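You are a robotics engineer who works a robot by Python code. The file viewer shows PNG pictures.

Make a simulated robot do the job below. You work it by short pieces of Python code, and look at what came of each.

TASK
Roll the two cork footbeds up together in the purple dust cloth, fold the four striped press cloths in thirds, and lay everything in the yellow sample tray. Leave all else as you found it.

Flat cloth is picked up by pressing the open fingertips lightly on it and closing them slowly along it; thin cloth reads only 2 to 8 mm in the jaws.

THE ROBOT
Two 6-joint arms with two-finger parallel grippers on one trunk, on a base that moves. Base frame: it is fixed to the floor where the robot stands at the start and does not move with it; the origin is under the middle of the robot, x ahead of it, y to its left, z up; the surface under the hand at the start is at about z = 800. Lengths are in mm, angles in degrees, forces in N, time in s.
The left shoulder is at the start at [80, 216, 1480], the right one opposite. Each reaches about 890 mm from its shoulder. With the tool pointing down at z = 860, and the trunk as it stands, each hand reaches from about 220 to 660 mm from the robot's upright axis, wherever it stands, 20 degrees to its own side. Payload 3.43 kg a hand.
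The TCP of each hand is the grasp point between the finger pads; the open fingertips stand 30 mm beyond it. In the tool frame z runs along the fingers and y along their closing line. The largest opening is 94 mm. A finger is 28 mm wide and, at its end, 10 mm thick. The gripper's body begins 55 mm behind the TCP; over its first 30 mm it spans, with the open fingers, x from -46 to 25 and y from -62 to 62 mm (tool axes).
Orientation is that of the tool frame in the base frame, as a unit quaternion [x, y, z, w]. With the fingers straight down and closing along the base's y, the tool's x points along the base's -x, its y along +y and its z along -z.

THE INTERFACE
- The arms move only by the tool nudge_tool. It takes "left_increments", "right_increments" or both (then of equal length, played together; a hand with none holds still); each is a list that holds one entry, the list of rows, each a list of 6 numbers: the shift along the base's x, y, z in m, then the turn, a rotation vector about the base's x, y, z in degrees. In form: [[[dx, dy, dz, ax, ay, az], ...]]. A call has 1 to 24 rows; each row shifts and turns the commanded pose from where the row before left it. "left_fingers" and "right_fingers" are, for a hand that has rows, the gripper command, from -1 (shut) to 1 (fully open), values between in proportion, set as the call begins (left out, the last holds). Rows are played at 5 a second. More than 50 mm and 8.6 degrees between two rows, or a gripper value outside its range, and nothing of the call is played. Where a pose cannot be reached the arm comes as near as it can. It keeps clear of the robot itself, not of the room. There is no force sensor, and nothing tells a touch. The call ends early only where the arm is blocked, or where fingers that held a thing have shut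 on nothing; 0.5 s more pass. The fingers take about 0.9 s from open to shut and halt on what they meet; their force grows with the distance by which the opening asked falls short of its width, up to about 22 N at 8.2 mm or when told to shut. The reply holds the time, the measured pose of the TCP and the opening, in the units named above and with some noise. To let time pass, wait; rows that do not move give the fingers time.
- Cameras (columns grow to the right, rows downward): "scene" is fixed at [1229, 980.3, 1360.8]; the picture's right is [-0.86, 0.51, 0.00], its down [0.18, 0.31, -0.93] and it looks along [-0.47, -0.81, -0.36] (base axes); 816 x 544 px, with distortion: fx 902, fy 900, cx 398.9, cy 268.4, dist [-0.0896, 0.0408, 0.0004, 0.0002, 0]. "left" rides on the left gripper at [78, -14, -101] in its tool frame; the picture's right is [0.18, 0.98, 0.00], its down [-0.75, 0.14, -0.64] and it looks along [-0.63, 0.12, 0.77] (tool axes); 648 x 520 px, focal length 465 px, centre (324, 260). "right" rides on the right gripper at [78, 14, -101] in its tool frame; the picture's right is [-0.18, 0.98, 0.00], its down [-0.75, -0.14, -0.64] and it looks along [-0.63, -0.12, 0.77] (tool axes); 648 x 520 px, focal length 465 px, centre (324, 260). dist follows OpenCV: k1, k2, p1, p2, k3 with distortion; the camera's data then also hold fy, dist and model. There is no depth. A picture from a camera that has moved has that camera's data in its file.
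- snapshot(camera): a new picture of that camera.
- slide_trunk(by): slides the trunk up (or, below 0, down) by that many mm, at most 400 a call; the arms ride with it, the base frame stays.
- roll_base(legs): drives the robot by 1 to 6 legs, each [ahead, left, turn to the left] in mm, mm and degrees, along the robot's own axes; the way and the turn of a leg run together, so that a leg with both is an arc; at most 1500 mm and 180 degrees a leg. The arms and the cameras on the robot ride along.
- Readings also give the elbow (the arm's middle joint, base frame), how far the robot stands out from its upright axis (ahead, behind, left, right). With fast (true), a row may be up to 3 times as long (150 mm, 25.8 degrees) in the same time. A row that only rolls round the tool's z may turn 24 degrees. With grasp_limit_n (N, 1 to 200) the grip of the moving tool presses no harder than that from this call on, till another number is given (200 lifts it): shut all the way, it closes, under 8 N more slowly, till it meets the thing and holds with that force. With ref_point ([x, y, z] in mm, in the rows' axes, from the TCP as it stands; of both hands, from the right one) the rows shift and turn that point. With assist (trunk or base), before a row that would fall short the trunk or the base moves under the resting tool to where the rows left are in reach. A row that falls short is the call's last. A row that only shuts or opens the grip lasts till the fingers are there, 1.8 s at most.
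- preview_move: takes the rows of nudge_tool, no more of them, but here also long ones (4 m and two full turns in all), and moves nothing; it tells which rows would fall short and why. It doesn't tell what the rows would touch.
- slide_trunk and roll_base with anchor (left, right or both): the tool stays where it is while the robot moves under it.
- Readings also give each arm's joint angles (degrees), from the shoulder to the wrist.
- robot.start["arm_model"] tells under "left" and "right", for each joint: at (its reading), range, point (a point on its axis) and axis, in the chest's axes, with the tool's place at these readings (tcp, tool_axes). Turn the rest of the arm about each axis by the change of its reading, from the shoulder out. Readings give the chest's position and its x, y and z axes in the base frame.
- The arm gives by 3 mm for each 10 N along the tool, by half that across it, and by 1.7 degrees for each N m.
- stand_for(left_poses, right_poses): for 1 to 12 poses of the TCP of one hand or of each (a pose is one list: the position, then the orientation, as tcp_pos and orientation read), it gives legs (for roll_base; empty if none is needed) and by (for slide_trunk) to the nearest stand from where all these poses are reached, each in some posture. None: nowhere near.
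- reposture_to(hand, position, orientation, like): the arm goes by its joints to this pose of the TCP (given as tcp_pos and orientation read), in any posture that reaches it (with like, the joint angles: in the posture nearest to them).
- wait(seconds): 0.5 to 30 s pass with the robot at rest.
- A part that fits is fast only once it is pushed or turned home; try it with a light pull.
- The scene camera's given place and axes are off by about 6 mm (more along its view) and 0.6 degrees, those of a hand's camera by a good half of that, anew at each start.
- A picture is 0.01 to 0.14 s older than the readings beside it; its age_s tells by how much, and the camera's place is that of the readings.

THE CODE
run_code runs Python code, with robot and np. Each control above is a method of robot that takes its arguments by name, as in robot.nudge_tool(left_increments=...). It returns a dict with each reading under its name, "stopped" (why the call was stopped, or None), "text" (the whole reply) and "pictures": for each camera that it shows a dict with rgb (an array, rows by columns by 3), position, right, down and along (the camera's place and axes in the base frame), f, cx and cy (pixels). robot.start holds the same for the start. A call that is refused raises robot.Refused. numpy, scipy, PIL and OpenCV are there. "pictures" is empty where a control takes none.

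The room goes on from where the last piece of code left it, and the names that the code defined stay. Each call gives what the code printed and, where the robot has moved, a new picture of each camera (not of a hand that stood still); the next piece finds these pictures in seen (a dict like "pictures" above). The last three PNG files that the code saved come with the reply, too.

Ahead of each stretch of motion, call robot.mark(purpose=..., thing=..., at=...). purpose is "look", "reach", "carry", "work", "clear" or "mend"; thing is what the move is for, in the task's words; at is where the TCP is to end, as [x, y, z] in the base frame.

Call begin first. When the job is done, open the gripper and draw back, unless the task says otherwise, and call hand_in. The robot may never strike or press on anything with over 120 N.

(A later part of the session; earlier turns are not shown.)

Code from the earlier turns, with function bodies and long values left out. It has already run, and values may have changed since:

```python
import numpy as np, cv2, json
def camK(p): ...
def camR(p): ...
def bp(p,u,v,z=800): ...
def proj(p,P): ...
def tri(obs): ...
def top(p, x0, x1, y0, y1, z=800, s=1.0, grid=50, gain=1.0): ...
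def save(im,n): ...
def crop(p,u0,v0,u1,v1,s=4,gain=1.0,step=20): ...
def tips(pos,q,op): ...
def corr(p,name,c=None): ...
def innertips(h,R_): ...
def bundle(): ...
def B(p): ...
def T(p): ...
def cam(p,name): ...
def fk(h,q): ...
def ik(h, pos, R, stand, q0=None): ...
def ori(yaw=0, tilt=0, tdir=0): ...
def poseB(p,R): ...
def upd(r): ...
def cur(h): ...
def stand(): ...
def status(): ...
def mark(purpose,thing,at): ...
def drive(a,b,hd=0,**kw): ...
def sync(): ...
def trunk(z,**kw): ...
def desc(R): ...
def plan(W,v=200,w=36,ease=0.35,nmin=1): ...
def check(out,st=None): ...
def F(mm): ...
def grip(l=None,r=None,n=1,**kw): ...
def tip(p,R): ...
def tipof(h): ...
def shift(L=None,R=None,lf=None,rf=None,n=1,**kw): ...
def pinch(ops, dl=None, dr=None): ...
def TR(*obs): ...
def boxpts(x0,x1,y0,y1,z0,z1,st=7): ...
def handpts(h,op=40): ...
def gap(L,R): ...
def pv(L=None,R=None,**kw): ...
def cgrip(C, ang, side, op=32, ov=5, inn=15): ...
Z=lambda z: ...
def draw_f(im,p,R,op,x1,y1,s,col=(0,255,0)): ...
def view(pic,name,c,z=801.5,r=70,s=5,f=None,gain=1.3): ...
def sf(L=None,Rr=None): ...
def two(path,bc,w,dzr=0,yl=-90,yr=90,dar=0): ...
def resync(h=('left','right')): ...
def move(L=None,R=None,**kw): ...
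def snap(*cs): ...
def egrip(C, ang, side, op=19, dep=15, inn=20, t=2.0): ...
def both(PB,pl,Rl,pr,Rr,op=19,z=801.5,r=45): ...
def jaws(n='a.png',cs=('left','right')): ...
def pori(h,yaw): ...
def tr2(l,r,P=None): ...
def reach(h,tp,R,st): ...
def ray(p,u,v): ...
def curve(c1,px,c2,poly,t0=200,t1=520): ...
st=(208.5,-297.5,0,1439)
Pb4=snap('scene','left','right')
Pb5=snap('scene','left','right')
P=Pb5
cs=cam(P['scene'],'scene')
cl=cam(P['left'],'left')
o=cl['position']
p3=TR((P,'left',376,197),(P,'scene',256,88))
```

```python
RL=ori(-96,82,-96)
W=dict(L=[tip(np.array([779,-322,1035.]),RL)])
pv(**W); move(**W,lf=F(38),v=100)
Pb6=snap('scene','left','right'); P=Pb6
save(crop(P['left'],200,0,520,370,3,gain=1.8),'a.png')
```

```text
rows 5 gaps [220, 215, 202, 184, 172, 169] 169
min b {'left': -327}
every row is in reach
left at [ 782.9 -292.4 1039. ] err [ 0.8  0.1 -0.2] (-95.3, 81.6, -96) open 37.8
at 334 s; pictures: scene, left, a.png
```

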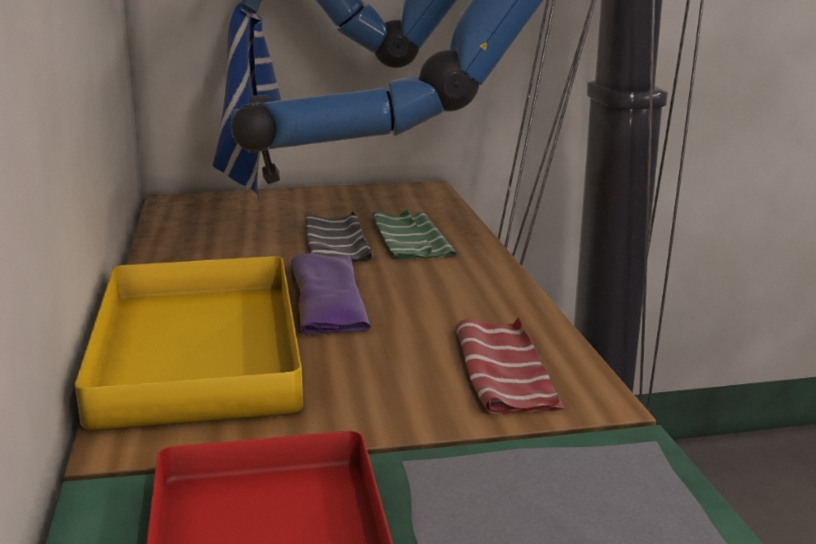

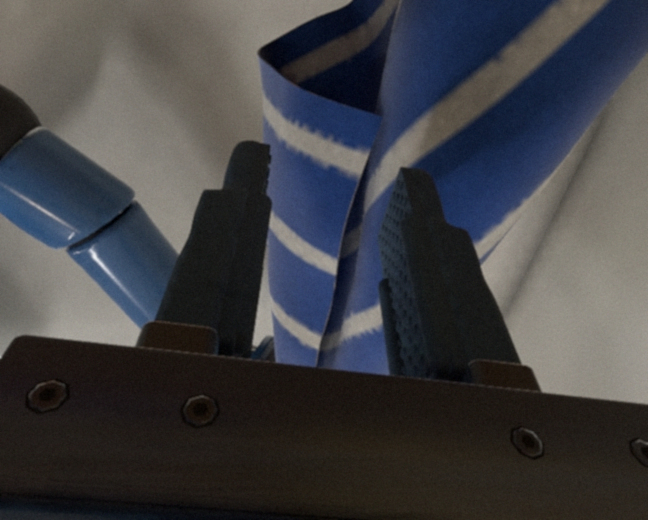

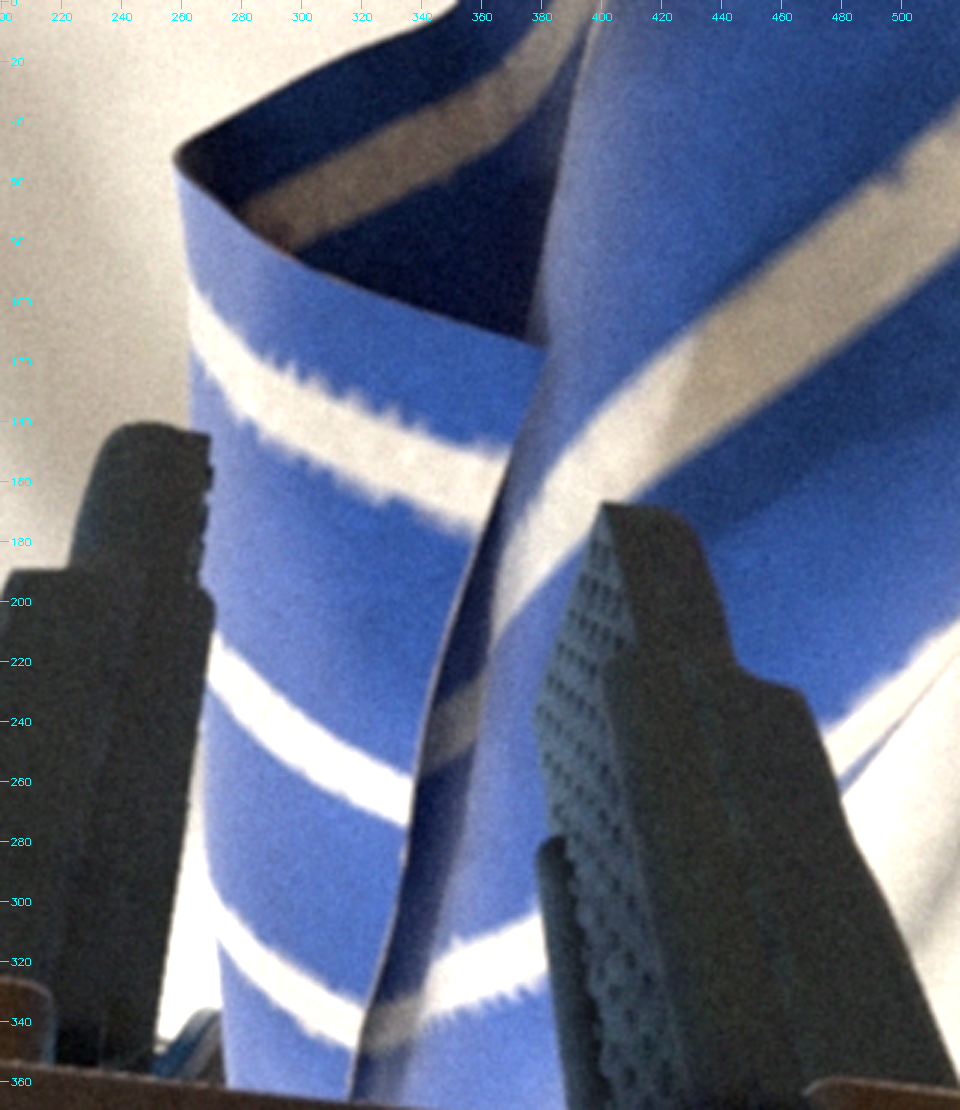

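```python
for n,a,b in [('F',(410,81),(381,116)),('s4 lo',(403,108),(369,152)),('s4 hi',(395,129),(359,178)),('s3',(376,197),(337,267)),('bend',(307,40),(257,52))]:
    print(n); TR((Pb5,'left',*a),(Pb6,'left',*b))
cl6=cam(Pb6['left'],'left')
_=curve(cl,[(410,81),(390,76),(370,70),(350,62),(330,52),(315,44)],cl6,[(381,116),(355,108),(330,99),(300,87),(280,72),(257,52)],150,400)
print('G stripe upper border')
_=curve(cl,[(395,135),(405,118),(420,99),(445,76),(480,44),(520,9)],cl6,[(367,172),(380,157),(400,135),(432,109),(480,68),(520,33),(556,0)],150,400)
```

```text
F
[ 794.6 -365.6 1017.2] [array([0.2, 0.4]), array([-0.3, -0.6])]
s4 lo
[ 793.5 -361.  1030.7] [array([-0.2, -0.3]), array([0.3, 0.4])]
s4 hi
[ 792.6 -364.4 1043.1] [array([-0.5, -0.7]), array([0.7, 0.9])]
s3
[ 792.  -362.7 1085.1] [array([-0., -0.]), array([0., 0.])]
bend
[ 735.2 -422.4 1012.5] [array([0.2, 1.1]), array([-0.4, -1.4])]
(410, 81) [ 793.8 -362.3 1016.7] 0.16
(390, 76) [ 783.3 -367.2 1016.8] 0.12
(370, 70) [ 772.6 -373.3 1016.5] 0.18
(350, 62) [ 761.  -375.6 1014.8] 0.08
(330, 52) [ 749.6 -391.5 1013.3] 0.3
(315, 44) [ 740.3 -407.8 1012.1] 0.26
G stripe upper border
(395, 135) [ 801.4 -401.8 1055.1] 7.95
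(405, 118) [ 794.  -350.9 1033.9] 0.04
(420, 99) [ 802.8 -366.9 1025.3] 0.09
(445, 76) [ 821.3 -398.4 1013.9] 0.05
(480, 44) [ 839.7 -409.7  993.3] 0.04
(520, 9) [ 819.2 -309.8  976. ] 0.07
at 334 s; pictures: none, as the robot has not moved
```

```python
mark('carry','blue press cloth',(856,-417,1235))
Rp=[tip(np.array([825,-388,1225.]),ori(190,64,84)),tip(np.array([850,-390,1225.]),ori(186,72,103))]
pv(R=Rp); move(R=Rp,v=60,w=30)
Pb7=snap('scene','left','right'); P=Pb7; status()
save(crop(P['left'],200,0,620,370,2.5,gain=1.8),'a.png'); save(crop(P['scene'],180,0,300,210,5,gain=1.6),'b.png')
```

```text
rows 9 gaps [169, 168, 166, 163, 161, 160, 161, 162, 163, 163] 163
min b {'right': -666}
every row is in reach
right at [ 857.4 -416.8 1234. ] err [ 1.   1.  -0.3] (-174.1, 71.8, 103) open 3.2
left [ 782.8 -292.1 1039. ] (-95.3, 81.6, -96) open 37.8 q [-0.8, 27.6, 0.0, 57.2, 81.2, -93.9, -95.5]
right [ 857.4 -416.8 1234. ] (-174.1, 71.8, 103) open 3.2 q [8.6, 51.0, 0.0, 56.3, 77.5, -115.1, -162.1]
stand [ 208.9 -297.3    0.  1438.7] clock 337.1
at 338 s; pictures: scene, right, a.png, b.png
```

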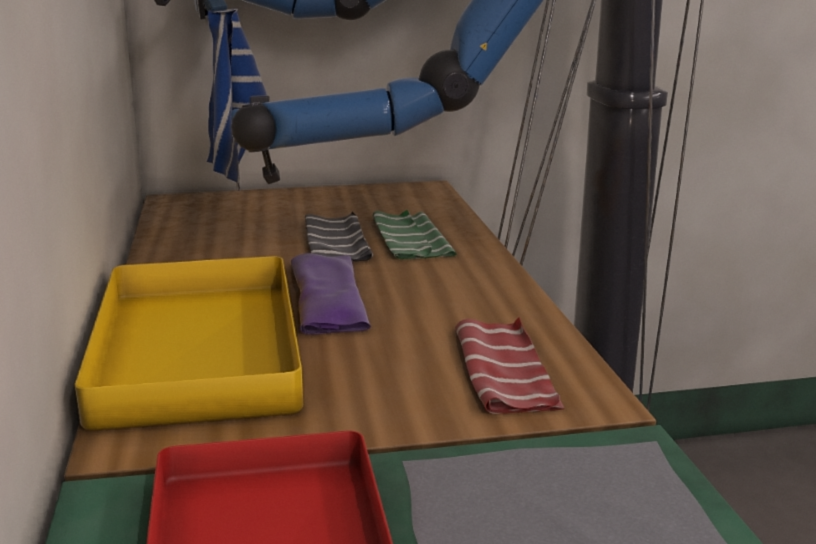

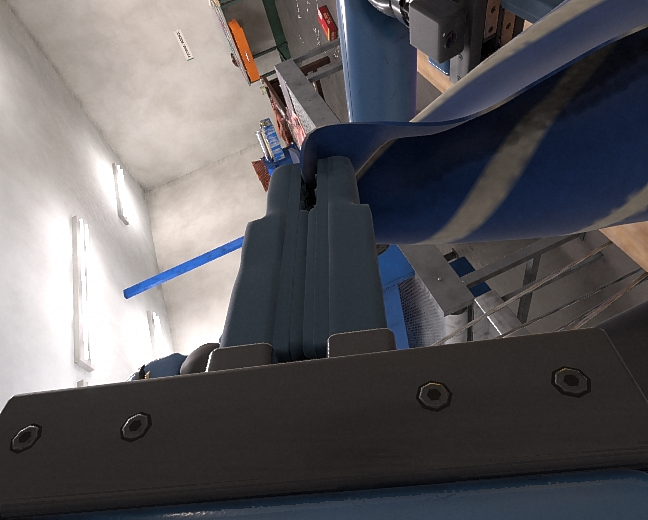

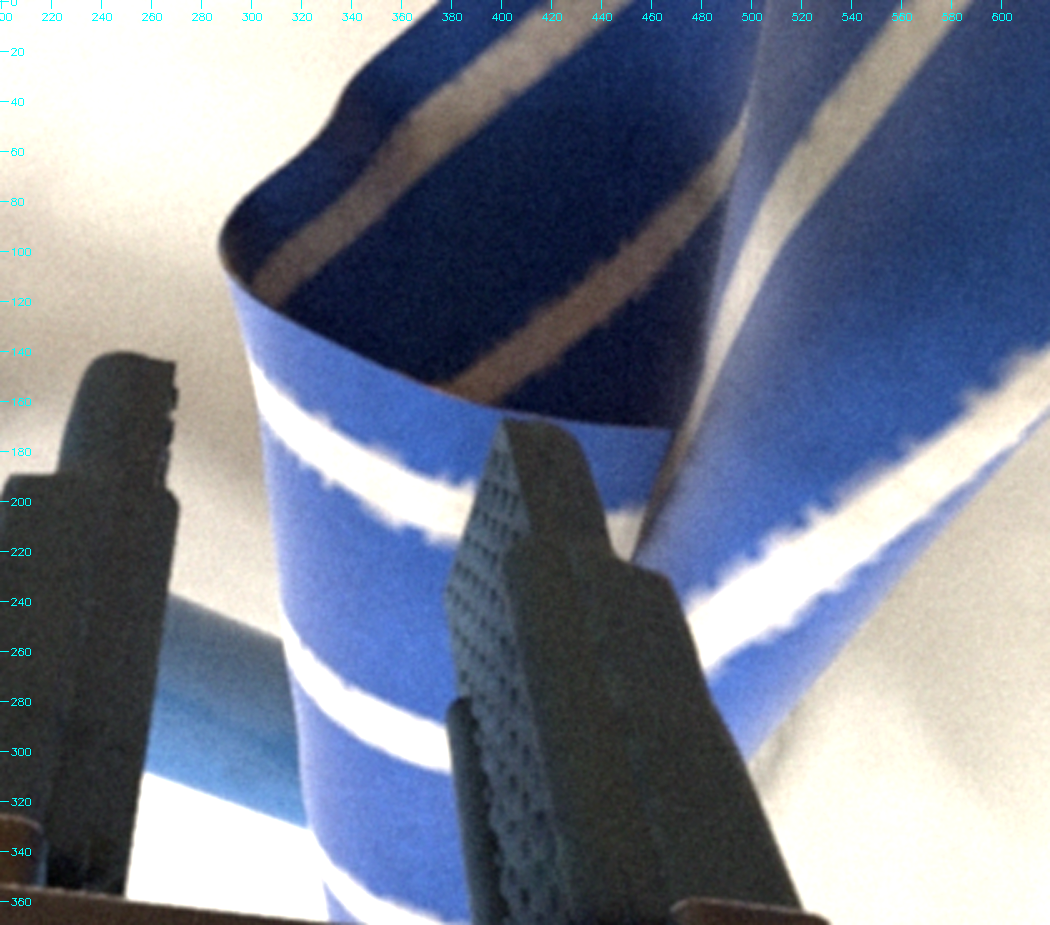

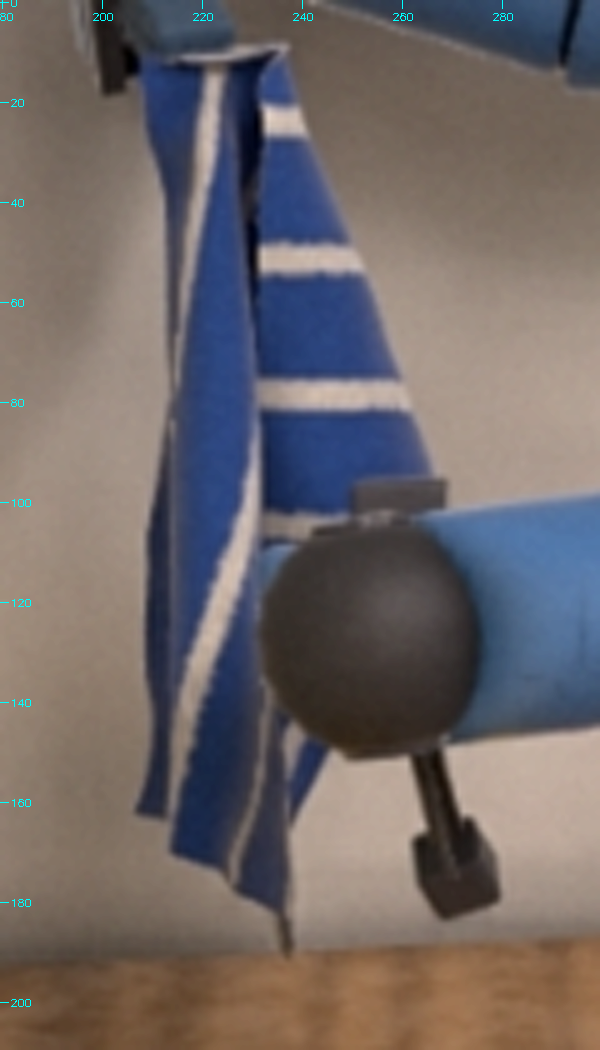

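```python
robot.wait(seconds=1.0)
Pb7=snap('scene','left','right'); P=Pb7
cs=cam(P['scene'],'scene'); cl=cam(P['left'],'left'); cr=cam(P['right'],'right')
save(crop(P['left'],400,100,560,300,5,gain=2.0),'a.png'); save(crop(P['scene'],200,0,280,125,8,gain=1.6),'b.png'); save(P['left']['rgb'],'l.png')
print('s4 upper border')
_=curve(cl,[(457,202),(443,202),(390,192),(360,187),(330,175),(310,158),(300,143)],cs,[(231.5,102.5),(245,102),(255,101.5),(266,101)],120,400)
print('s3')
_=curve(cl,[(378,300),(360,295),(340,283),(322,268),(313,255)],cs,[(231,78.5),(245,78.5),(261,78.5)],120,400)
print('G upper stripe')
_=curve(cl,[(480,252),(510,230),(550,200),(590,168),(615,150)],cs,[(222,13),(220,35),(217,55),(214.5,75),(214,90)],120,400)
print('G lower stripe')
_=curve(cl,[(472,180),(485,140),(500,105),(520,70),(550,28),(572,2)],cs,[(231,85),(229,100),(225,113),(220,128),(216,145),(213.5,163)],120,400)
```

```text
s4 upper border
(457, 202) [ 841.1 -388.3 1053.2] 2.7
(443, 202) [ 835.5 -390.3 1055.4] 0.03
(390, 192) [ 809.9 -389.3 1055.5] 0.09
(360, 187) [ 795.7 -388.7 1055.9] 0.06
(330, 175) [ 781.  -393.5 1054.9] 0.04
(310, 158) [ 769.8 -405.8 1053. ] 0.91
(300, 143) [ 763.  -417.3 1050.3] 4.27
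s3
(378, 300) [ 815.6 -369.7 1103. ] 0.12
(360, 295) [ 806.7 -370.3 1102.7] 0.19
(340, 283) [ 796.3 -375.4 1101.5] 0.09
(322, 268) [ 786.4 -383.1 1099.8] 0.06
(313, 255) [ 780.8 -391.6 1098.5] 0.08
G upper stripe
(480, 252) [ 867.5 -405.1 1084.2] 0.11
(510, 230) [ 878.5 -407.1 1069.3] 6.99
(550, 200) [ 893.9 -412.8 1051.1] 18.89
(590, 168) [ 904.6 -411.6 1030.9] 30.44
(615, 150) [ 908.4 -406.  1019.2] 36.96
G lower stripe
(472, 180) [ 846.7 -396.3 1044.1] 0.07
(485, 140) [ 851.3 -413.6 1028.8] 0.16
(500, 105) [ 856.6 -427.5 1013.9] 0.15
(520, 70) [ 862.5 -435.9  997.4] 0.06
(550, 28) [ 868.5 -435.1  977.3] 0.1
(572, 2) [ 872.1 -431.4  965.6] 0.17
at 341 s; pictures: scene, a.png, b.png, l.png
```

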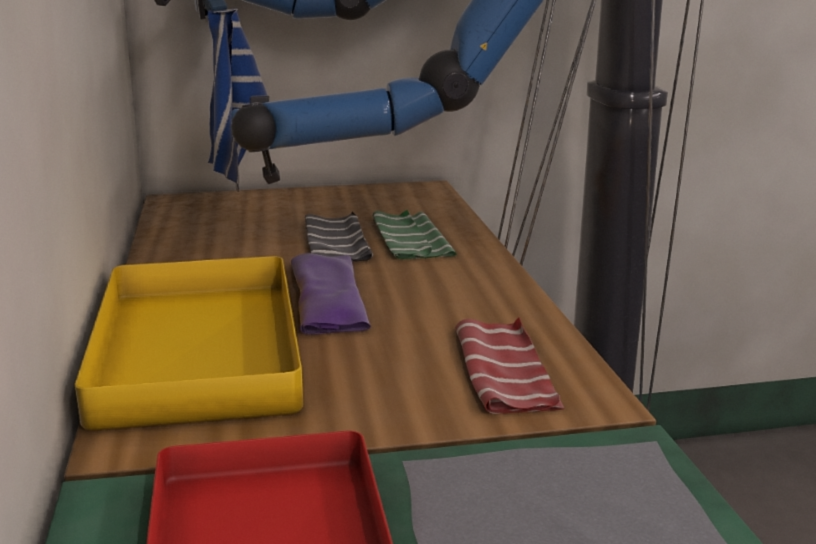

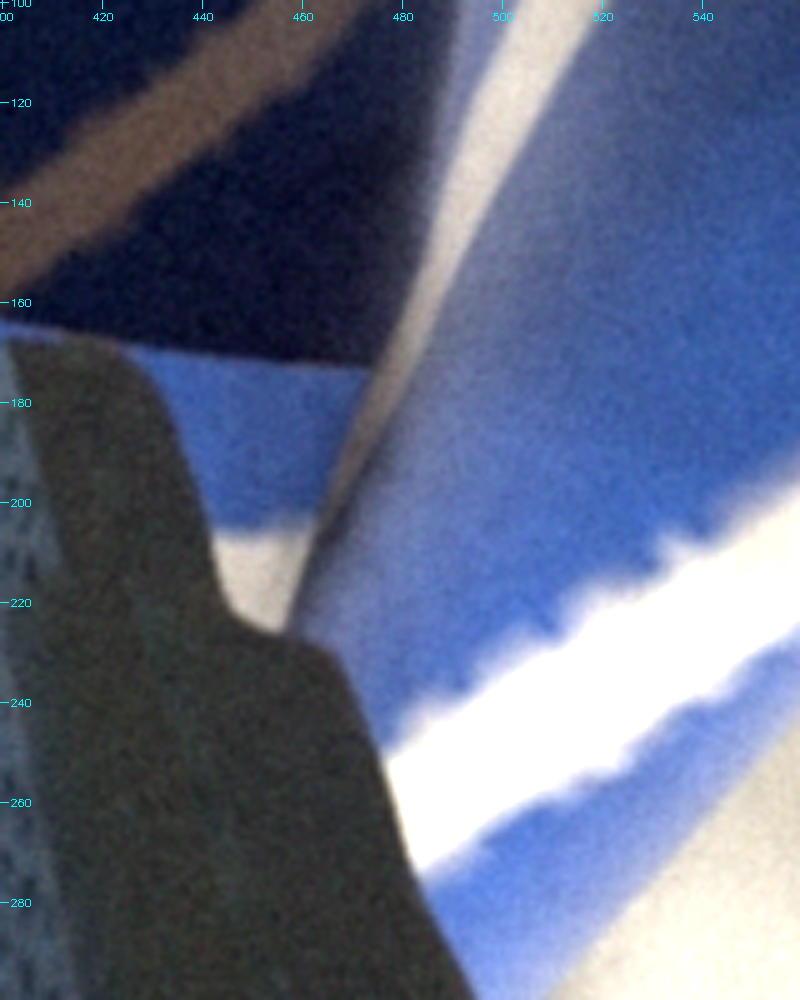

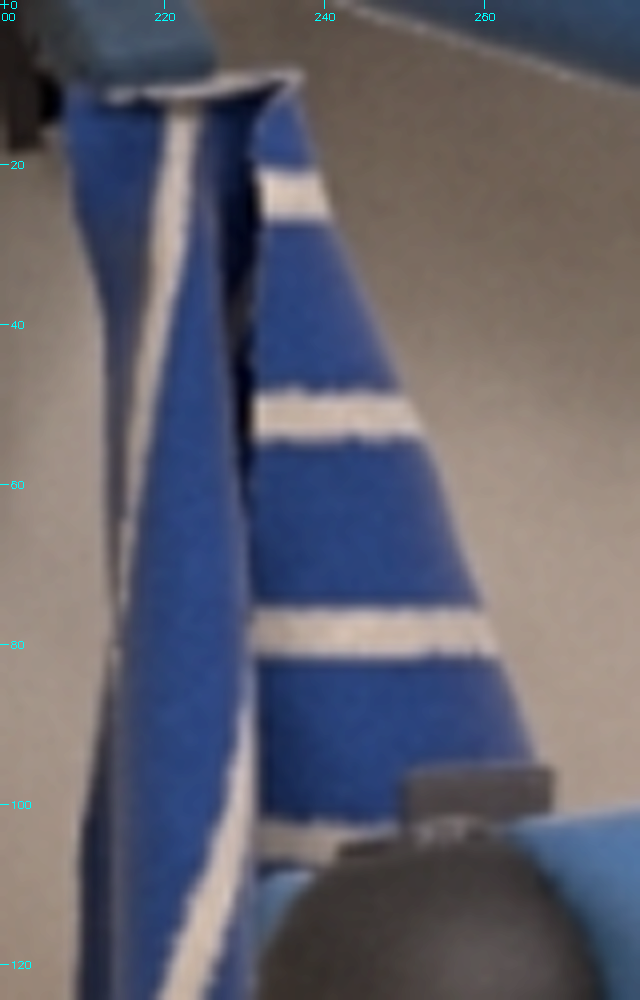

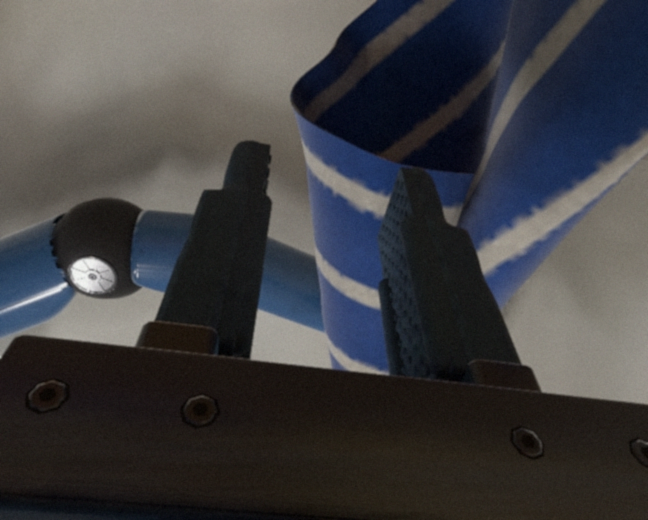

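```python
st=(208.9,-297.3,0,1438.7)
for tp in [(785,-385,1225),(760,-385,1225),(760,-420,1225)]:
  for tilt in (58,66):
    for tdir,yaw in ((80,200),(88,203)):
        R_=ori(yaw,tilt,tdir); r_=ik('right',*tip(np.array(tp,float),R_),st,np.array([5,30,112,52,-108,-160.]))
        print(tp,tilt,tdir,yaw,round(float(r_[1]),1),np.round(r_[0]).astype(int),'wrist',np.round(r_[2][4]).astype(int))
for tp in [(755,-390,1045),(730,-390,1045),(730,-425,1045)]:
    for d in (-105,-115,-125):
        R_=ori(d,80,d); r_=ik('left',*tip(np.array(tp,float),R_),st,np.array([0,30,60,80,-100,-95.]))
        print(tp,d,round(float(r_[1]),1),np.round(r_[0]).astype(int),'wrist',np.round(r_[2][4]).astype(int))
```

```text
(785, -385, 1225) 58 80 200 0.0 [   8   31  105   66 -111 -168] wrist [ 750 -581 1350]
(785, -385, 1225) 58 88 203 1.2 [   8   34   98   69 -115 -169] wrist [ 777 -584 1349]
(785, -385, 1225) 66 80 200 0.0 [  10   28  103   72 -106 -171] wrist [ 748 -596 1321]
(785, -385, 1225) 66 88 203 0.0 [  10   32   96   75 -111 -171] wrist [ 778 -600 1321]
(760, -385, 1225) 58 80 200 0.0 [   9   28  110   67 -113 -166] wrist [ 725 -581 1350]
(760, -385, 1225) 58 88 203 5.8 [   9   31  104   70 -115 -166] wrist [ 750 -584 1345]
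(760, -385, 1225) 66 80 200 0.0 [  11   25  109   73 -107 -169] wrist [ 723 -596 1321]
(760, -385, 1225) 66 88 203 0.0 [  11   29  102   76 -112 -168] wrist [ 753 -600 1321]
(760, -420, 1225) 58 80 200 0.5 [  13   29  109   69 -115 -168] wrist [ 725 -616 1349]
(760, -420, 1225) 58 88 203 15.4 [  13   30  104   73 -115 -169] wrist [ 745 -619 1338]
(760, -420, 1225) 66 80 200 0.0 [  15   26  107   75 -110 -170] wrist [ 723 -631 1321]
(760, -420, 1225) 66 88 203 0.0 [  15   30  100   79 -115 -170] wrist [ 753 -635 1321]
(755, -390, 1045) -105 0.0 [ -9  31  54  80 -95 -96] wrist [ 815 -166 1086]
(755, -390, 1045) -115 0.0 [ -10   43   33   76 -102 -107] wrist [ 853 -180 1086]
(755, -390, 1045) -125 15.2 [ -11   54   12   70 -104 -119] wrist [ 870 -195 1097]
(730, -390, 1045) -105 0.0 [-10  26  63  80 -95 -92] wrist [ 790 -166 1086]
(730, -390, 1045) -115 0.0 [ -10   35   48   78 -103 -100] wrist [ 828 -180 1086]
(730, -390, 1045) -125 0.2 [ -12   53   12   71 -106 -119] wrist [ 863 -200 1086]
(730, -425, 1045) -105 0.0 [-13  27  61  80 -91 -92] wrist [ 790 -201 1086]
(730, -425, 1045) -115 0.0 [ -14   37   44   78  -99 -101] wrist [ 828 -215 1086]
(730, -425, 1045) -125 5.1 [ -15   53   12   72 -103 -118] wrist [ 857 -233 1090]
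at 341 s; pictures: none, as the robot has not moved
```

```python
mark('reach','blue press cloth',(735,-360,1050))
Rp=[tip(np.array([800,-388,1225.]),ori(196,68,92)),tip(np.array([750,-385,1225.]),ori(203,66,86))]
Lp=[tip(np.array([765,-305,1040.]),ori(-106,81,-106)),tip(np.array([745,-305,1045.]),ori(-116,80,-116))]
pv(L=Lp,R=Rp); move(L=Lp,R=Rp,lf=F(60),v=80,w=30)
robot.wait(seconds=0.8)
Pb8=snap('scene','left','right'); P=Pb8; status()
cs=cam(P['scene'],'scene'); cl=cam(P['left'],'left'); cr=cam(P['right'],'right')
save(crop(P['left'],200,0,620,370,2.5,gain=1.8),'a.png'); save(crop(P['scene'],230,0,350,210,5,gain=1.6),'b.png')
```

```text
rows 7 gaps [163, 164, 164, 162, 160, 157, 155, 154] 154
min b {'left': -327, 'right': -666}
every row is in reach
left at [ 758.8 -278.5 1050.2] err [ 0.9 -0.1 -0. ] (-115.6, 79.8, -116) open 59.8
right at [ 748.9 -412.5 1236.6] err [ 0.8 -0.2 -0.6] (-156.9, 65.7, 86) open 3.2
left [ 758.8 -278.5 1050.2] (-115.6, 79.8, -116) open 59.8 q [-1.4, 37.4, 0.0, 43.6, 75.1, -111.8, -104.0]
right [ 748.9 -412.5 1236.6] (-156.9, 65.7, 86) open 3.2 q [10.7, 26.9, 0.0, 106.0, 75.8, -110.9, -168.5]
stand [ 209.  -297.5    0.  1438.6] clock 343.0
at 345 s; pictures: scene, right, left, a.png, b.png
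```

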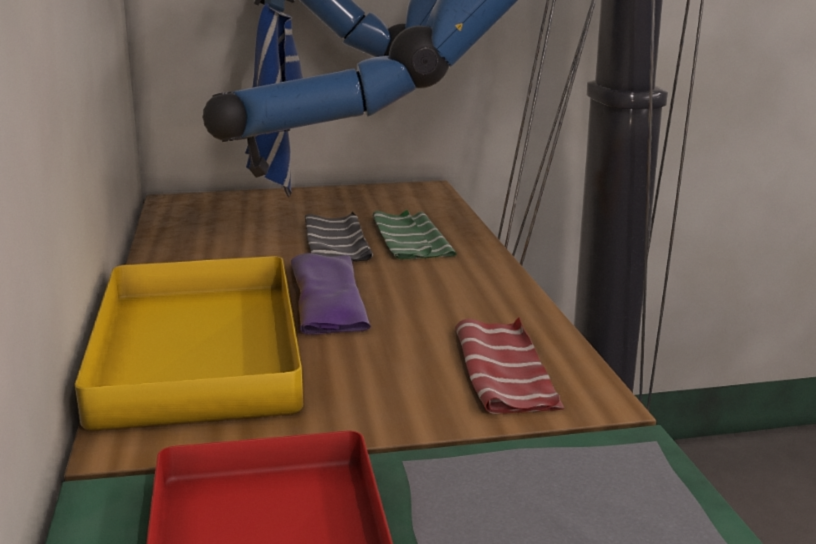

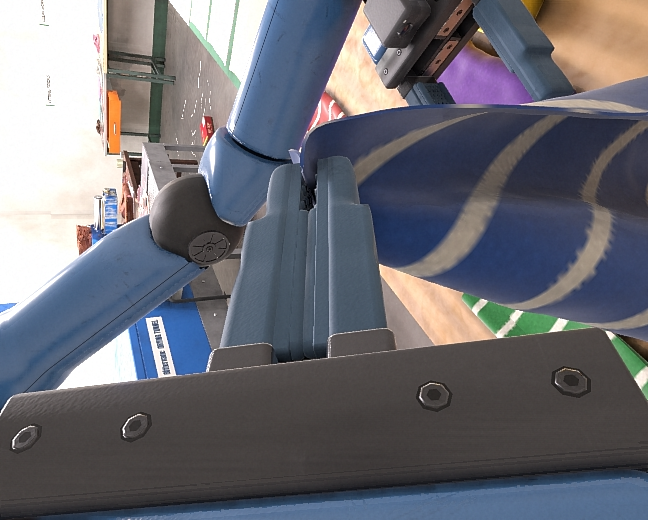

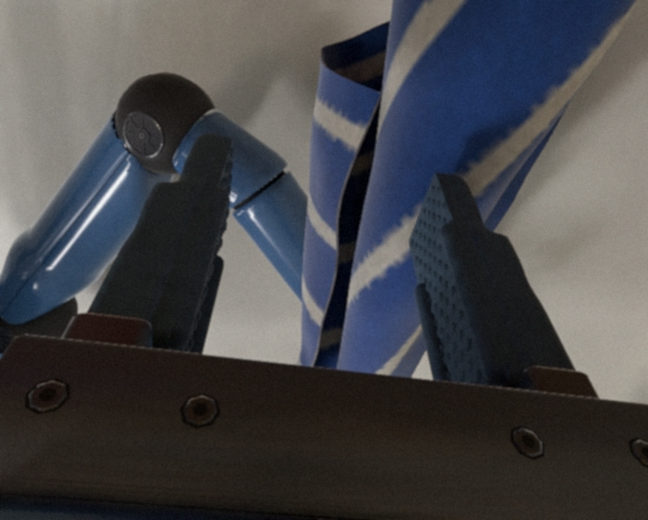

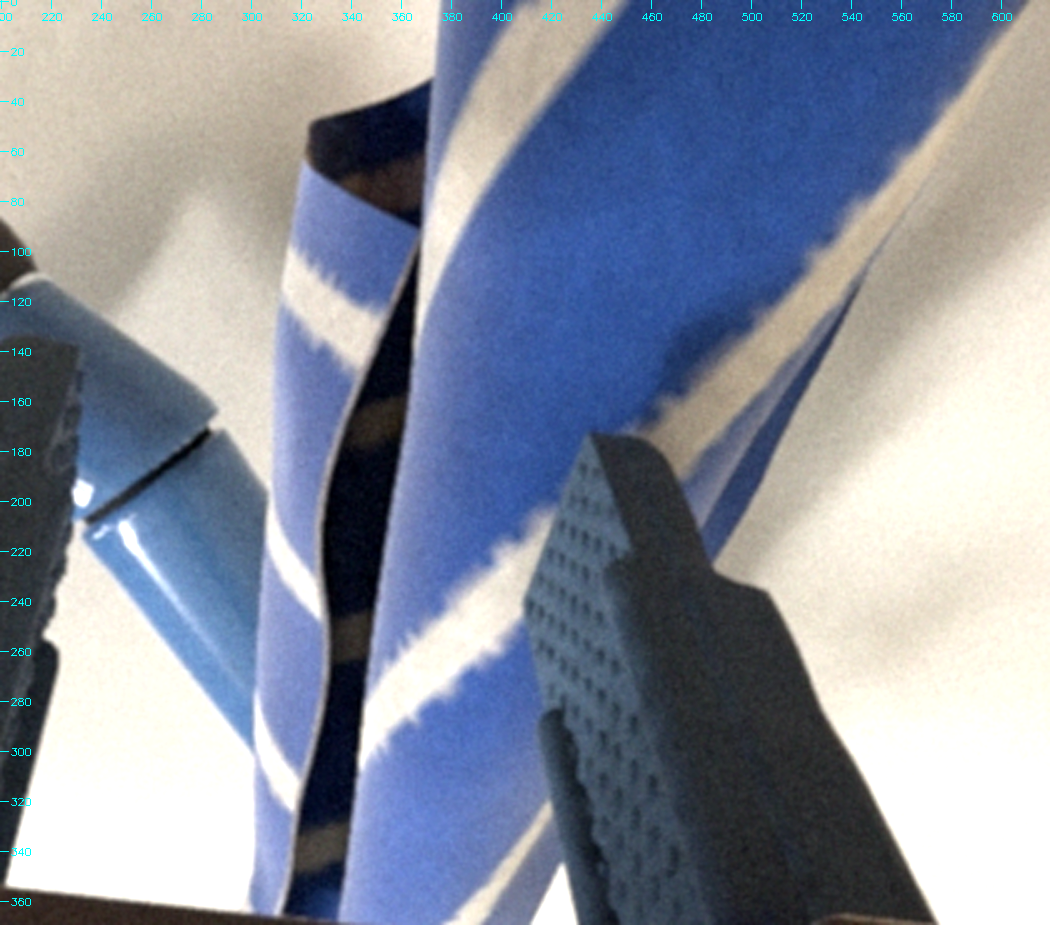

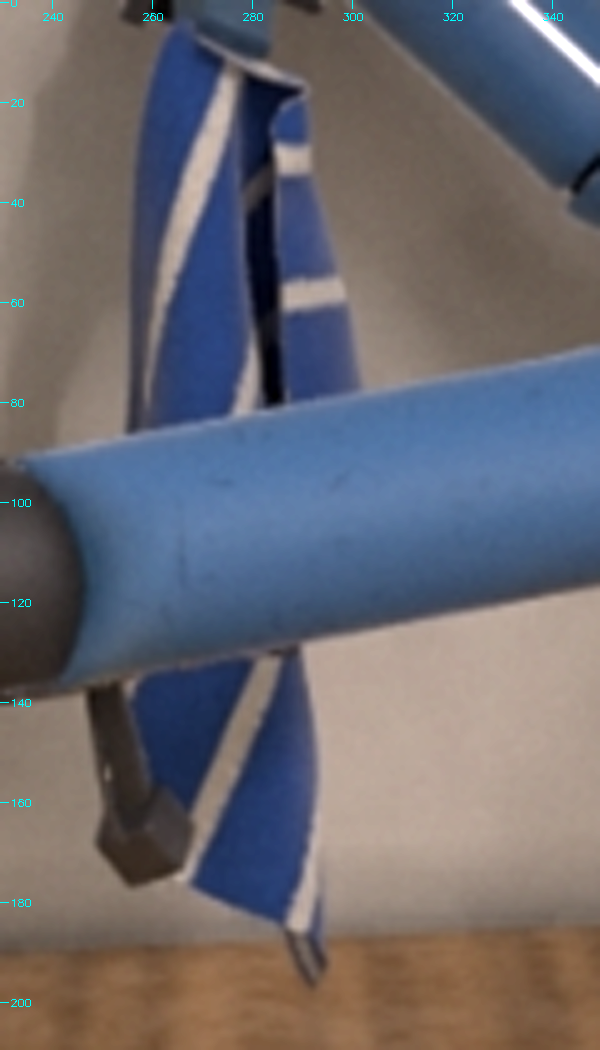

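```python
robot.wait(seconds=1.0)
Pb8=snap('scene','left','right'); P=Pb8
cs=cam(P['scene'],'scene'); cl=cam(P['left'],'left'); cr=cam(P['right'],'right')
save(crop(P['left'],280,0,460,370,3,gain=1.8),'a.png'); save(crop(P['scene'],245,0,320,90,10,gain=1.6),'b.png')
```

```text
at 347 s; pictures: scene, a.png, b.png
```

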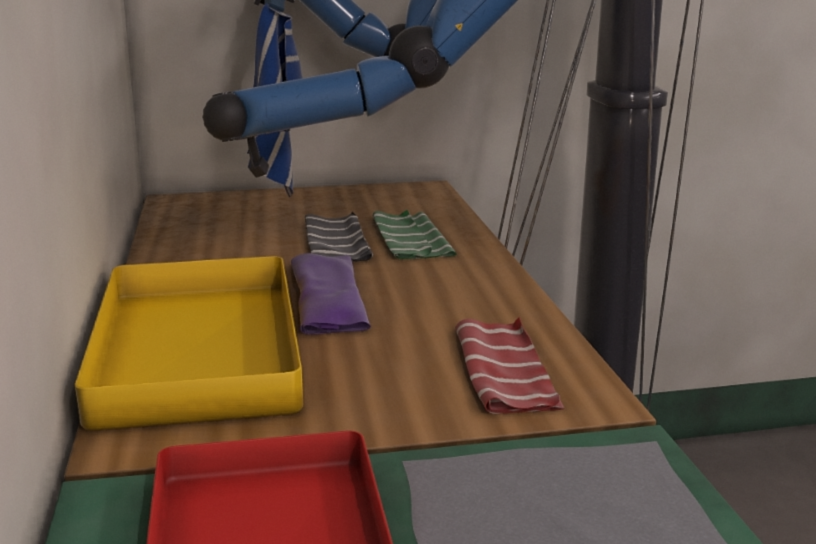

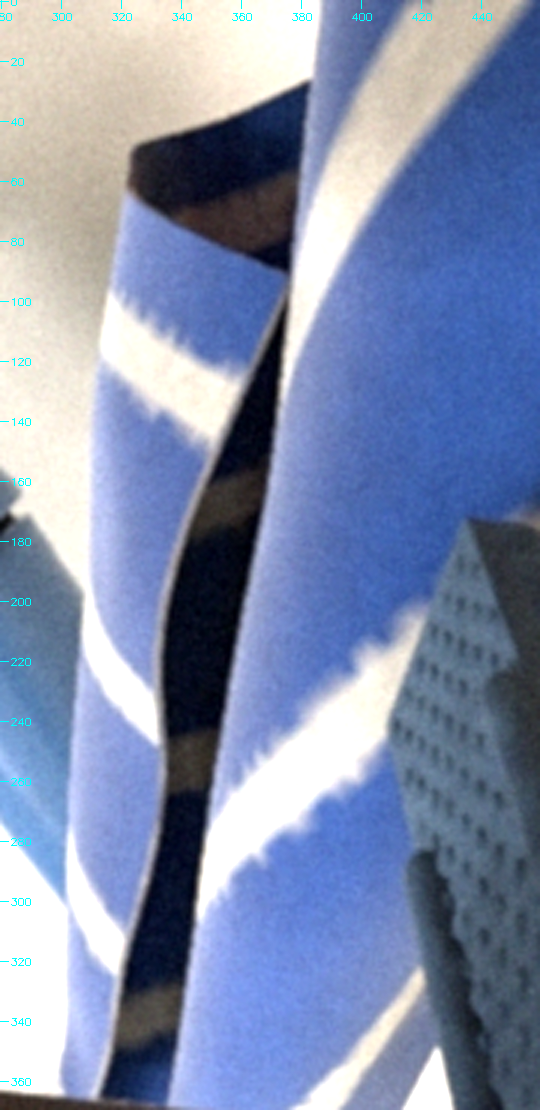

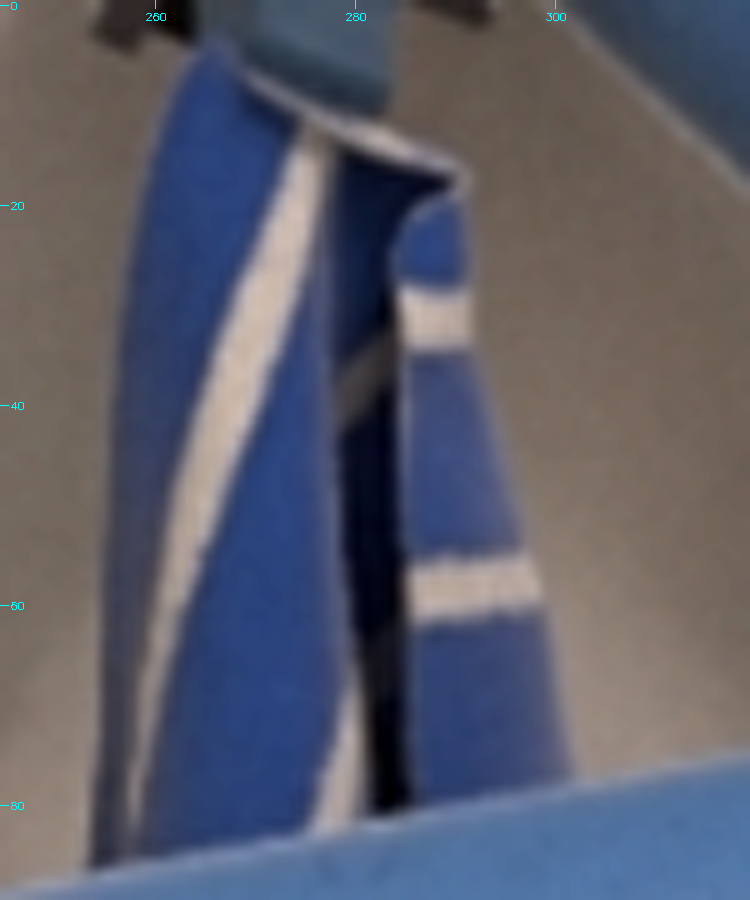

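```python
p2=TR((P,'left',320,318),(P,'scene',285.5,59))
o=cl['position']
def atdist(p0,uv,dist):
    d=ray(cl,*uv); b_=d@(p0-o); disc=b_**2-((p0-o)@(p0-o)-dist**2)
    return [o+d*(b_+s*np.sqrt(max(disc,0))) for s in (-1,1)]
def atz(uv,z): return bp(cl,*uv,z)
print('s3',atdist(p2,(333,239),50.5),atz((333,239),1087))
print('s4',[atz((356,134),z) for z in (1034,1037,1040)])
print('F',[atz((376,91),z) for z in (1013,1016,1019)])
print('nose stripe',TR((P,'left',347,292),(P,'scene',280,70)))
tp,Rl=tipof('left'),cur('left')[1]; print(tp,Rl)
for b_ in (-350,-360,-370,-380):
    for uv in ((333,239),(356,134),(376,91),(374,134)):
        d=ray(cl,*uv); q=o+d*(b_-o[1])/d[1]; print(b_,uv,np.round(q),np.round(Rl.T@(q-tp)),end=' | ')
    print()
```

```text
[ 734.  -365.7 1136.8] [array([-1.1, -0.7]), array([-0.4, -0.1])]
s3 [array([ 734.49237316, -358.64065921, 1086.74698689]), array([ 719.42426919, -406.98595222, 1111.63273681])] [ 734.33917594 -359.1321852  1087.        ]
s4 [array([ 739.02857117, -344.09175687, 1034.        ]), array([ 735.25688056, -356.19342253, 1037.        ]), array([ 731.48518996, -368.2950882 , 1040.        ])]
F [array([ 751.23164005, -315.28181847, 1013.        ]), array([ 745.43578501, -335.35278802, 1016.        ]), array([ 739.63992997, -355.42375756, 1019.        ])]
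[ 744.6 -367.4 1116.5] [array([-0.6, -0.4]), array([-0.2, -0. ])]
nose stripe [ 744.575708   -367.37117383 1116.53831781]
[ 745.98324846 -305.1224904  1044.879533  ] [[ 0.07514732  0.90088135 -0.42751101]
 [ 0.16065425 -0.43406049 -0.88644329]
 [-0.98414587 -0.00206763 -0.1773489 ]]
-350 (333, 239) [ 737. -350. 1082.] [-45.  11.  37.] | -350 (356, 134) [ 737. -350. 1035.] [ 1. 12. 45.] | -350 (376, 91) [ 741. -350. 1018.] [19. 15. 47.] | -350 (374, 134) [ 744. -350. 1034.] [ 4. 18. 43.] | 
-360 (333, 239) [ 734. -360. 1087.] [-52.  13.  46.] | -360 (356, 134) [ 734. -360. 1038.] [-3. 13. 55.] | -360 (376, 91) [ 738. -360. 1020.] [15. 17. 56.] | -360 (374, 134) [ 742. -360. 1036.] [-0. 20. 52.] | 
-370 (333, 239) [ 731. -370. 1093.] [-59.  15.  55.] | -370 (356, 134) [ 731. -370. 1040.] [-7. 15. 65.] | -370 (376, 91) [ 735. -370. 1021.] [12. 19. 66.] | -370 (374, 134) [ 739. -370. 1038.] [-4. 22. 62.] | 
-380 (333, 239) [ 728. -380. 1098.] [-65.  16.  65.] | -380 (356, 134) [ 728. -380. 1043.] [-11.  16.  74.] | -380 (376, 91) [ 733. -380. 1023.] [ 9. 20. 76.] | -380 (374, 134) [ 736. -380. 1041.] [-9. 24. 71.] |
at 347 s; pictures: none, as the robot has not moved
```

```python
RL=ori(-116,80,-116)
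t1=tp+Rl@np.array([-2,1.5,30]); t2=tp+Rl@np.array([-1,1.5,77])
mark('reach','blue press cloth',tuple(t2-30*Rl[:,2]))
W=dict(L=[tip(t1,RL),tip(t2,RL)])
pv(**W); move(**W,lf=F(36),v=[50,40])
Pb9=snap('scene','left','right'); P=Pb9
save(crop(P['left'],200,0,520,370,3,gain=1.8),'a.png')
```

```text
rows 4 gaps [154, 150, 142, 132, 128] 128
min b {'left': -392}
every row is in reach
left at [ 728.3 -347.4 1037. ] err [ 1.1  0.2 -0.4] (-115.6, 79.8, -116) open 35.6
at 350 s; pictures: scene, left, a.png
```

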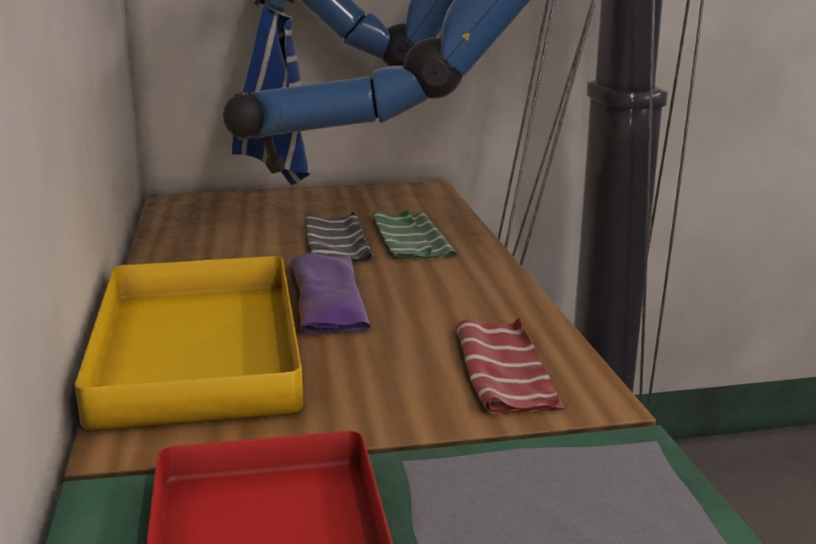

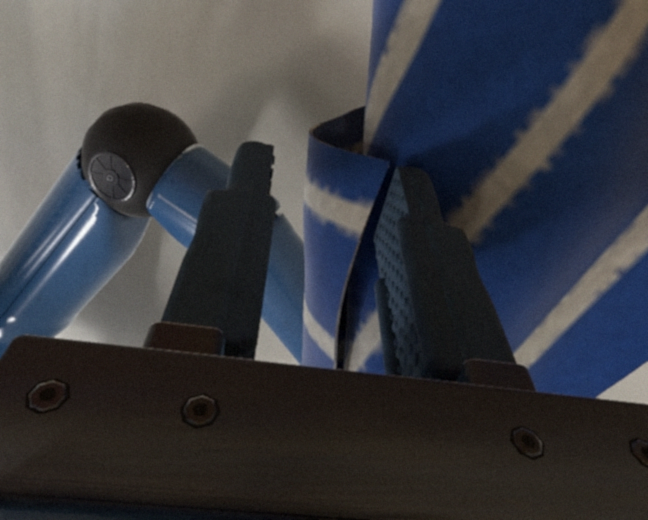

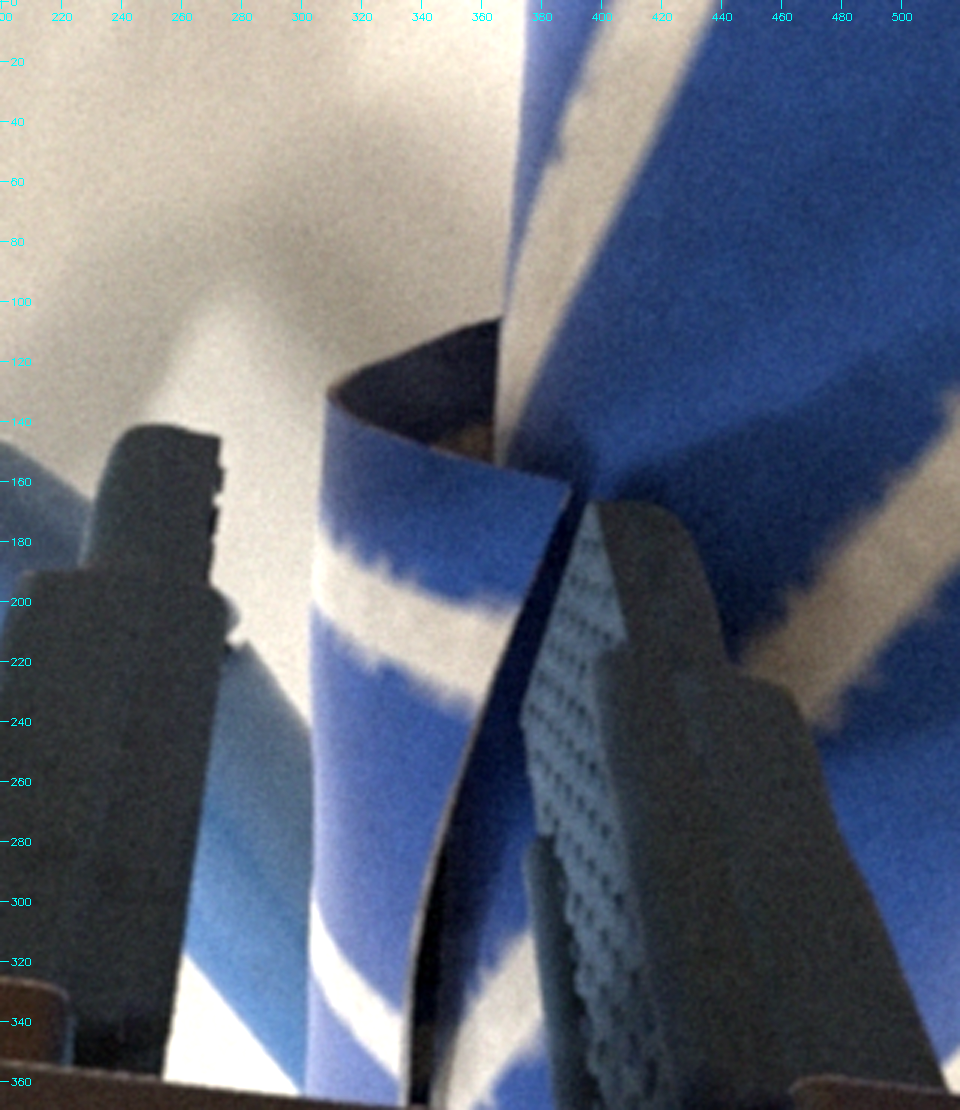

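```python
robot.wait(seconds=0.6)
Pb9=snap('scene','left','right'); P=Pb9
cl=cam(P['left'],'left'); cs=cam(P['scene'],'scene')
save(crop(P['left'],280,110,450,370,4,gain=2.2),'a.png'); save(P['right']['rgb'],'r.png'); save(crop(P['scene'],245,0,330,100,9,gain=1.6),'b.png')
```

```text
at 352 s; pictures: scene, a.png, r.png, b.png
```

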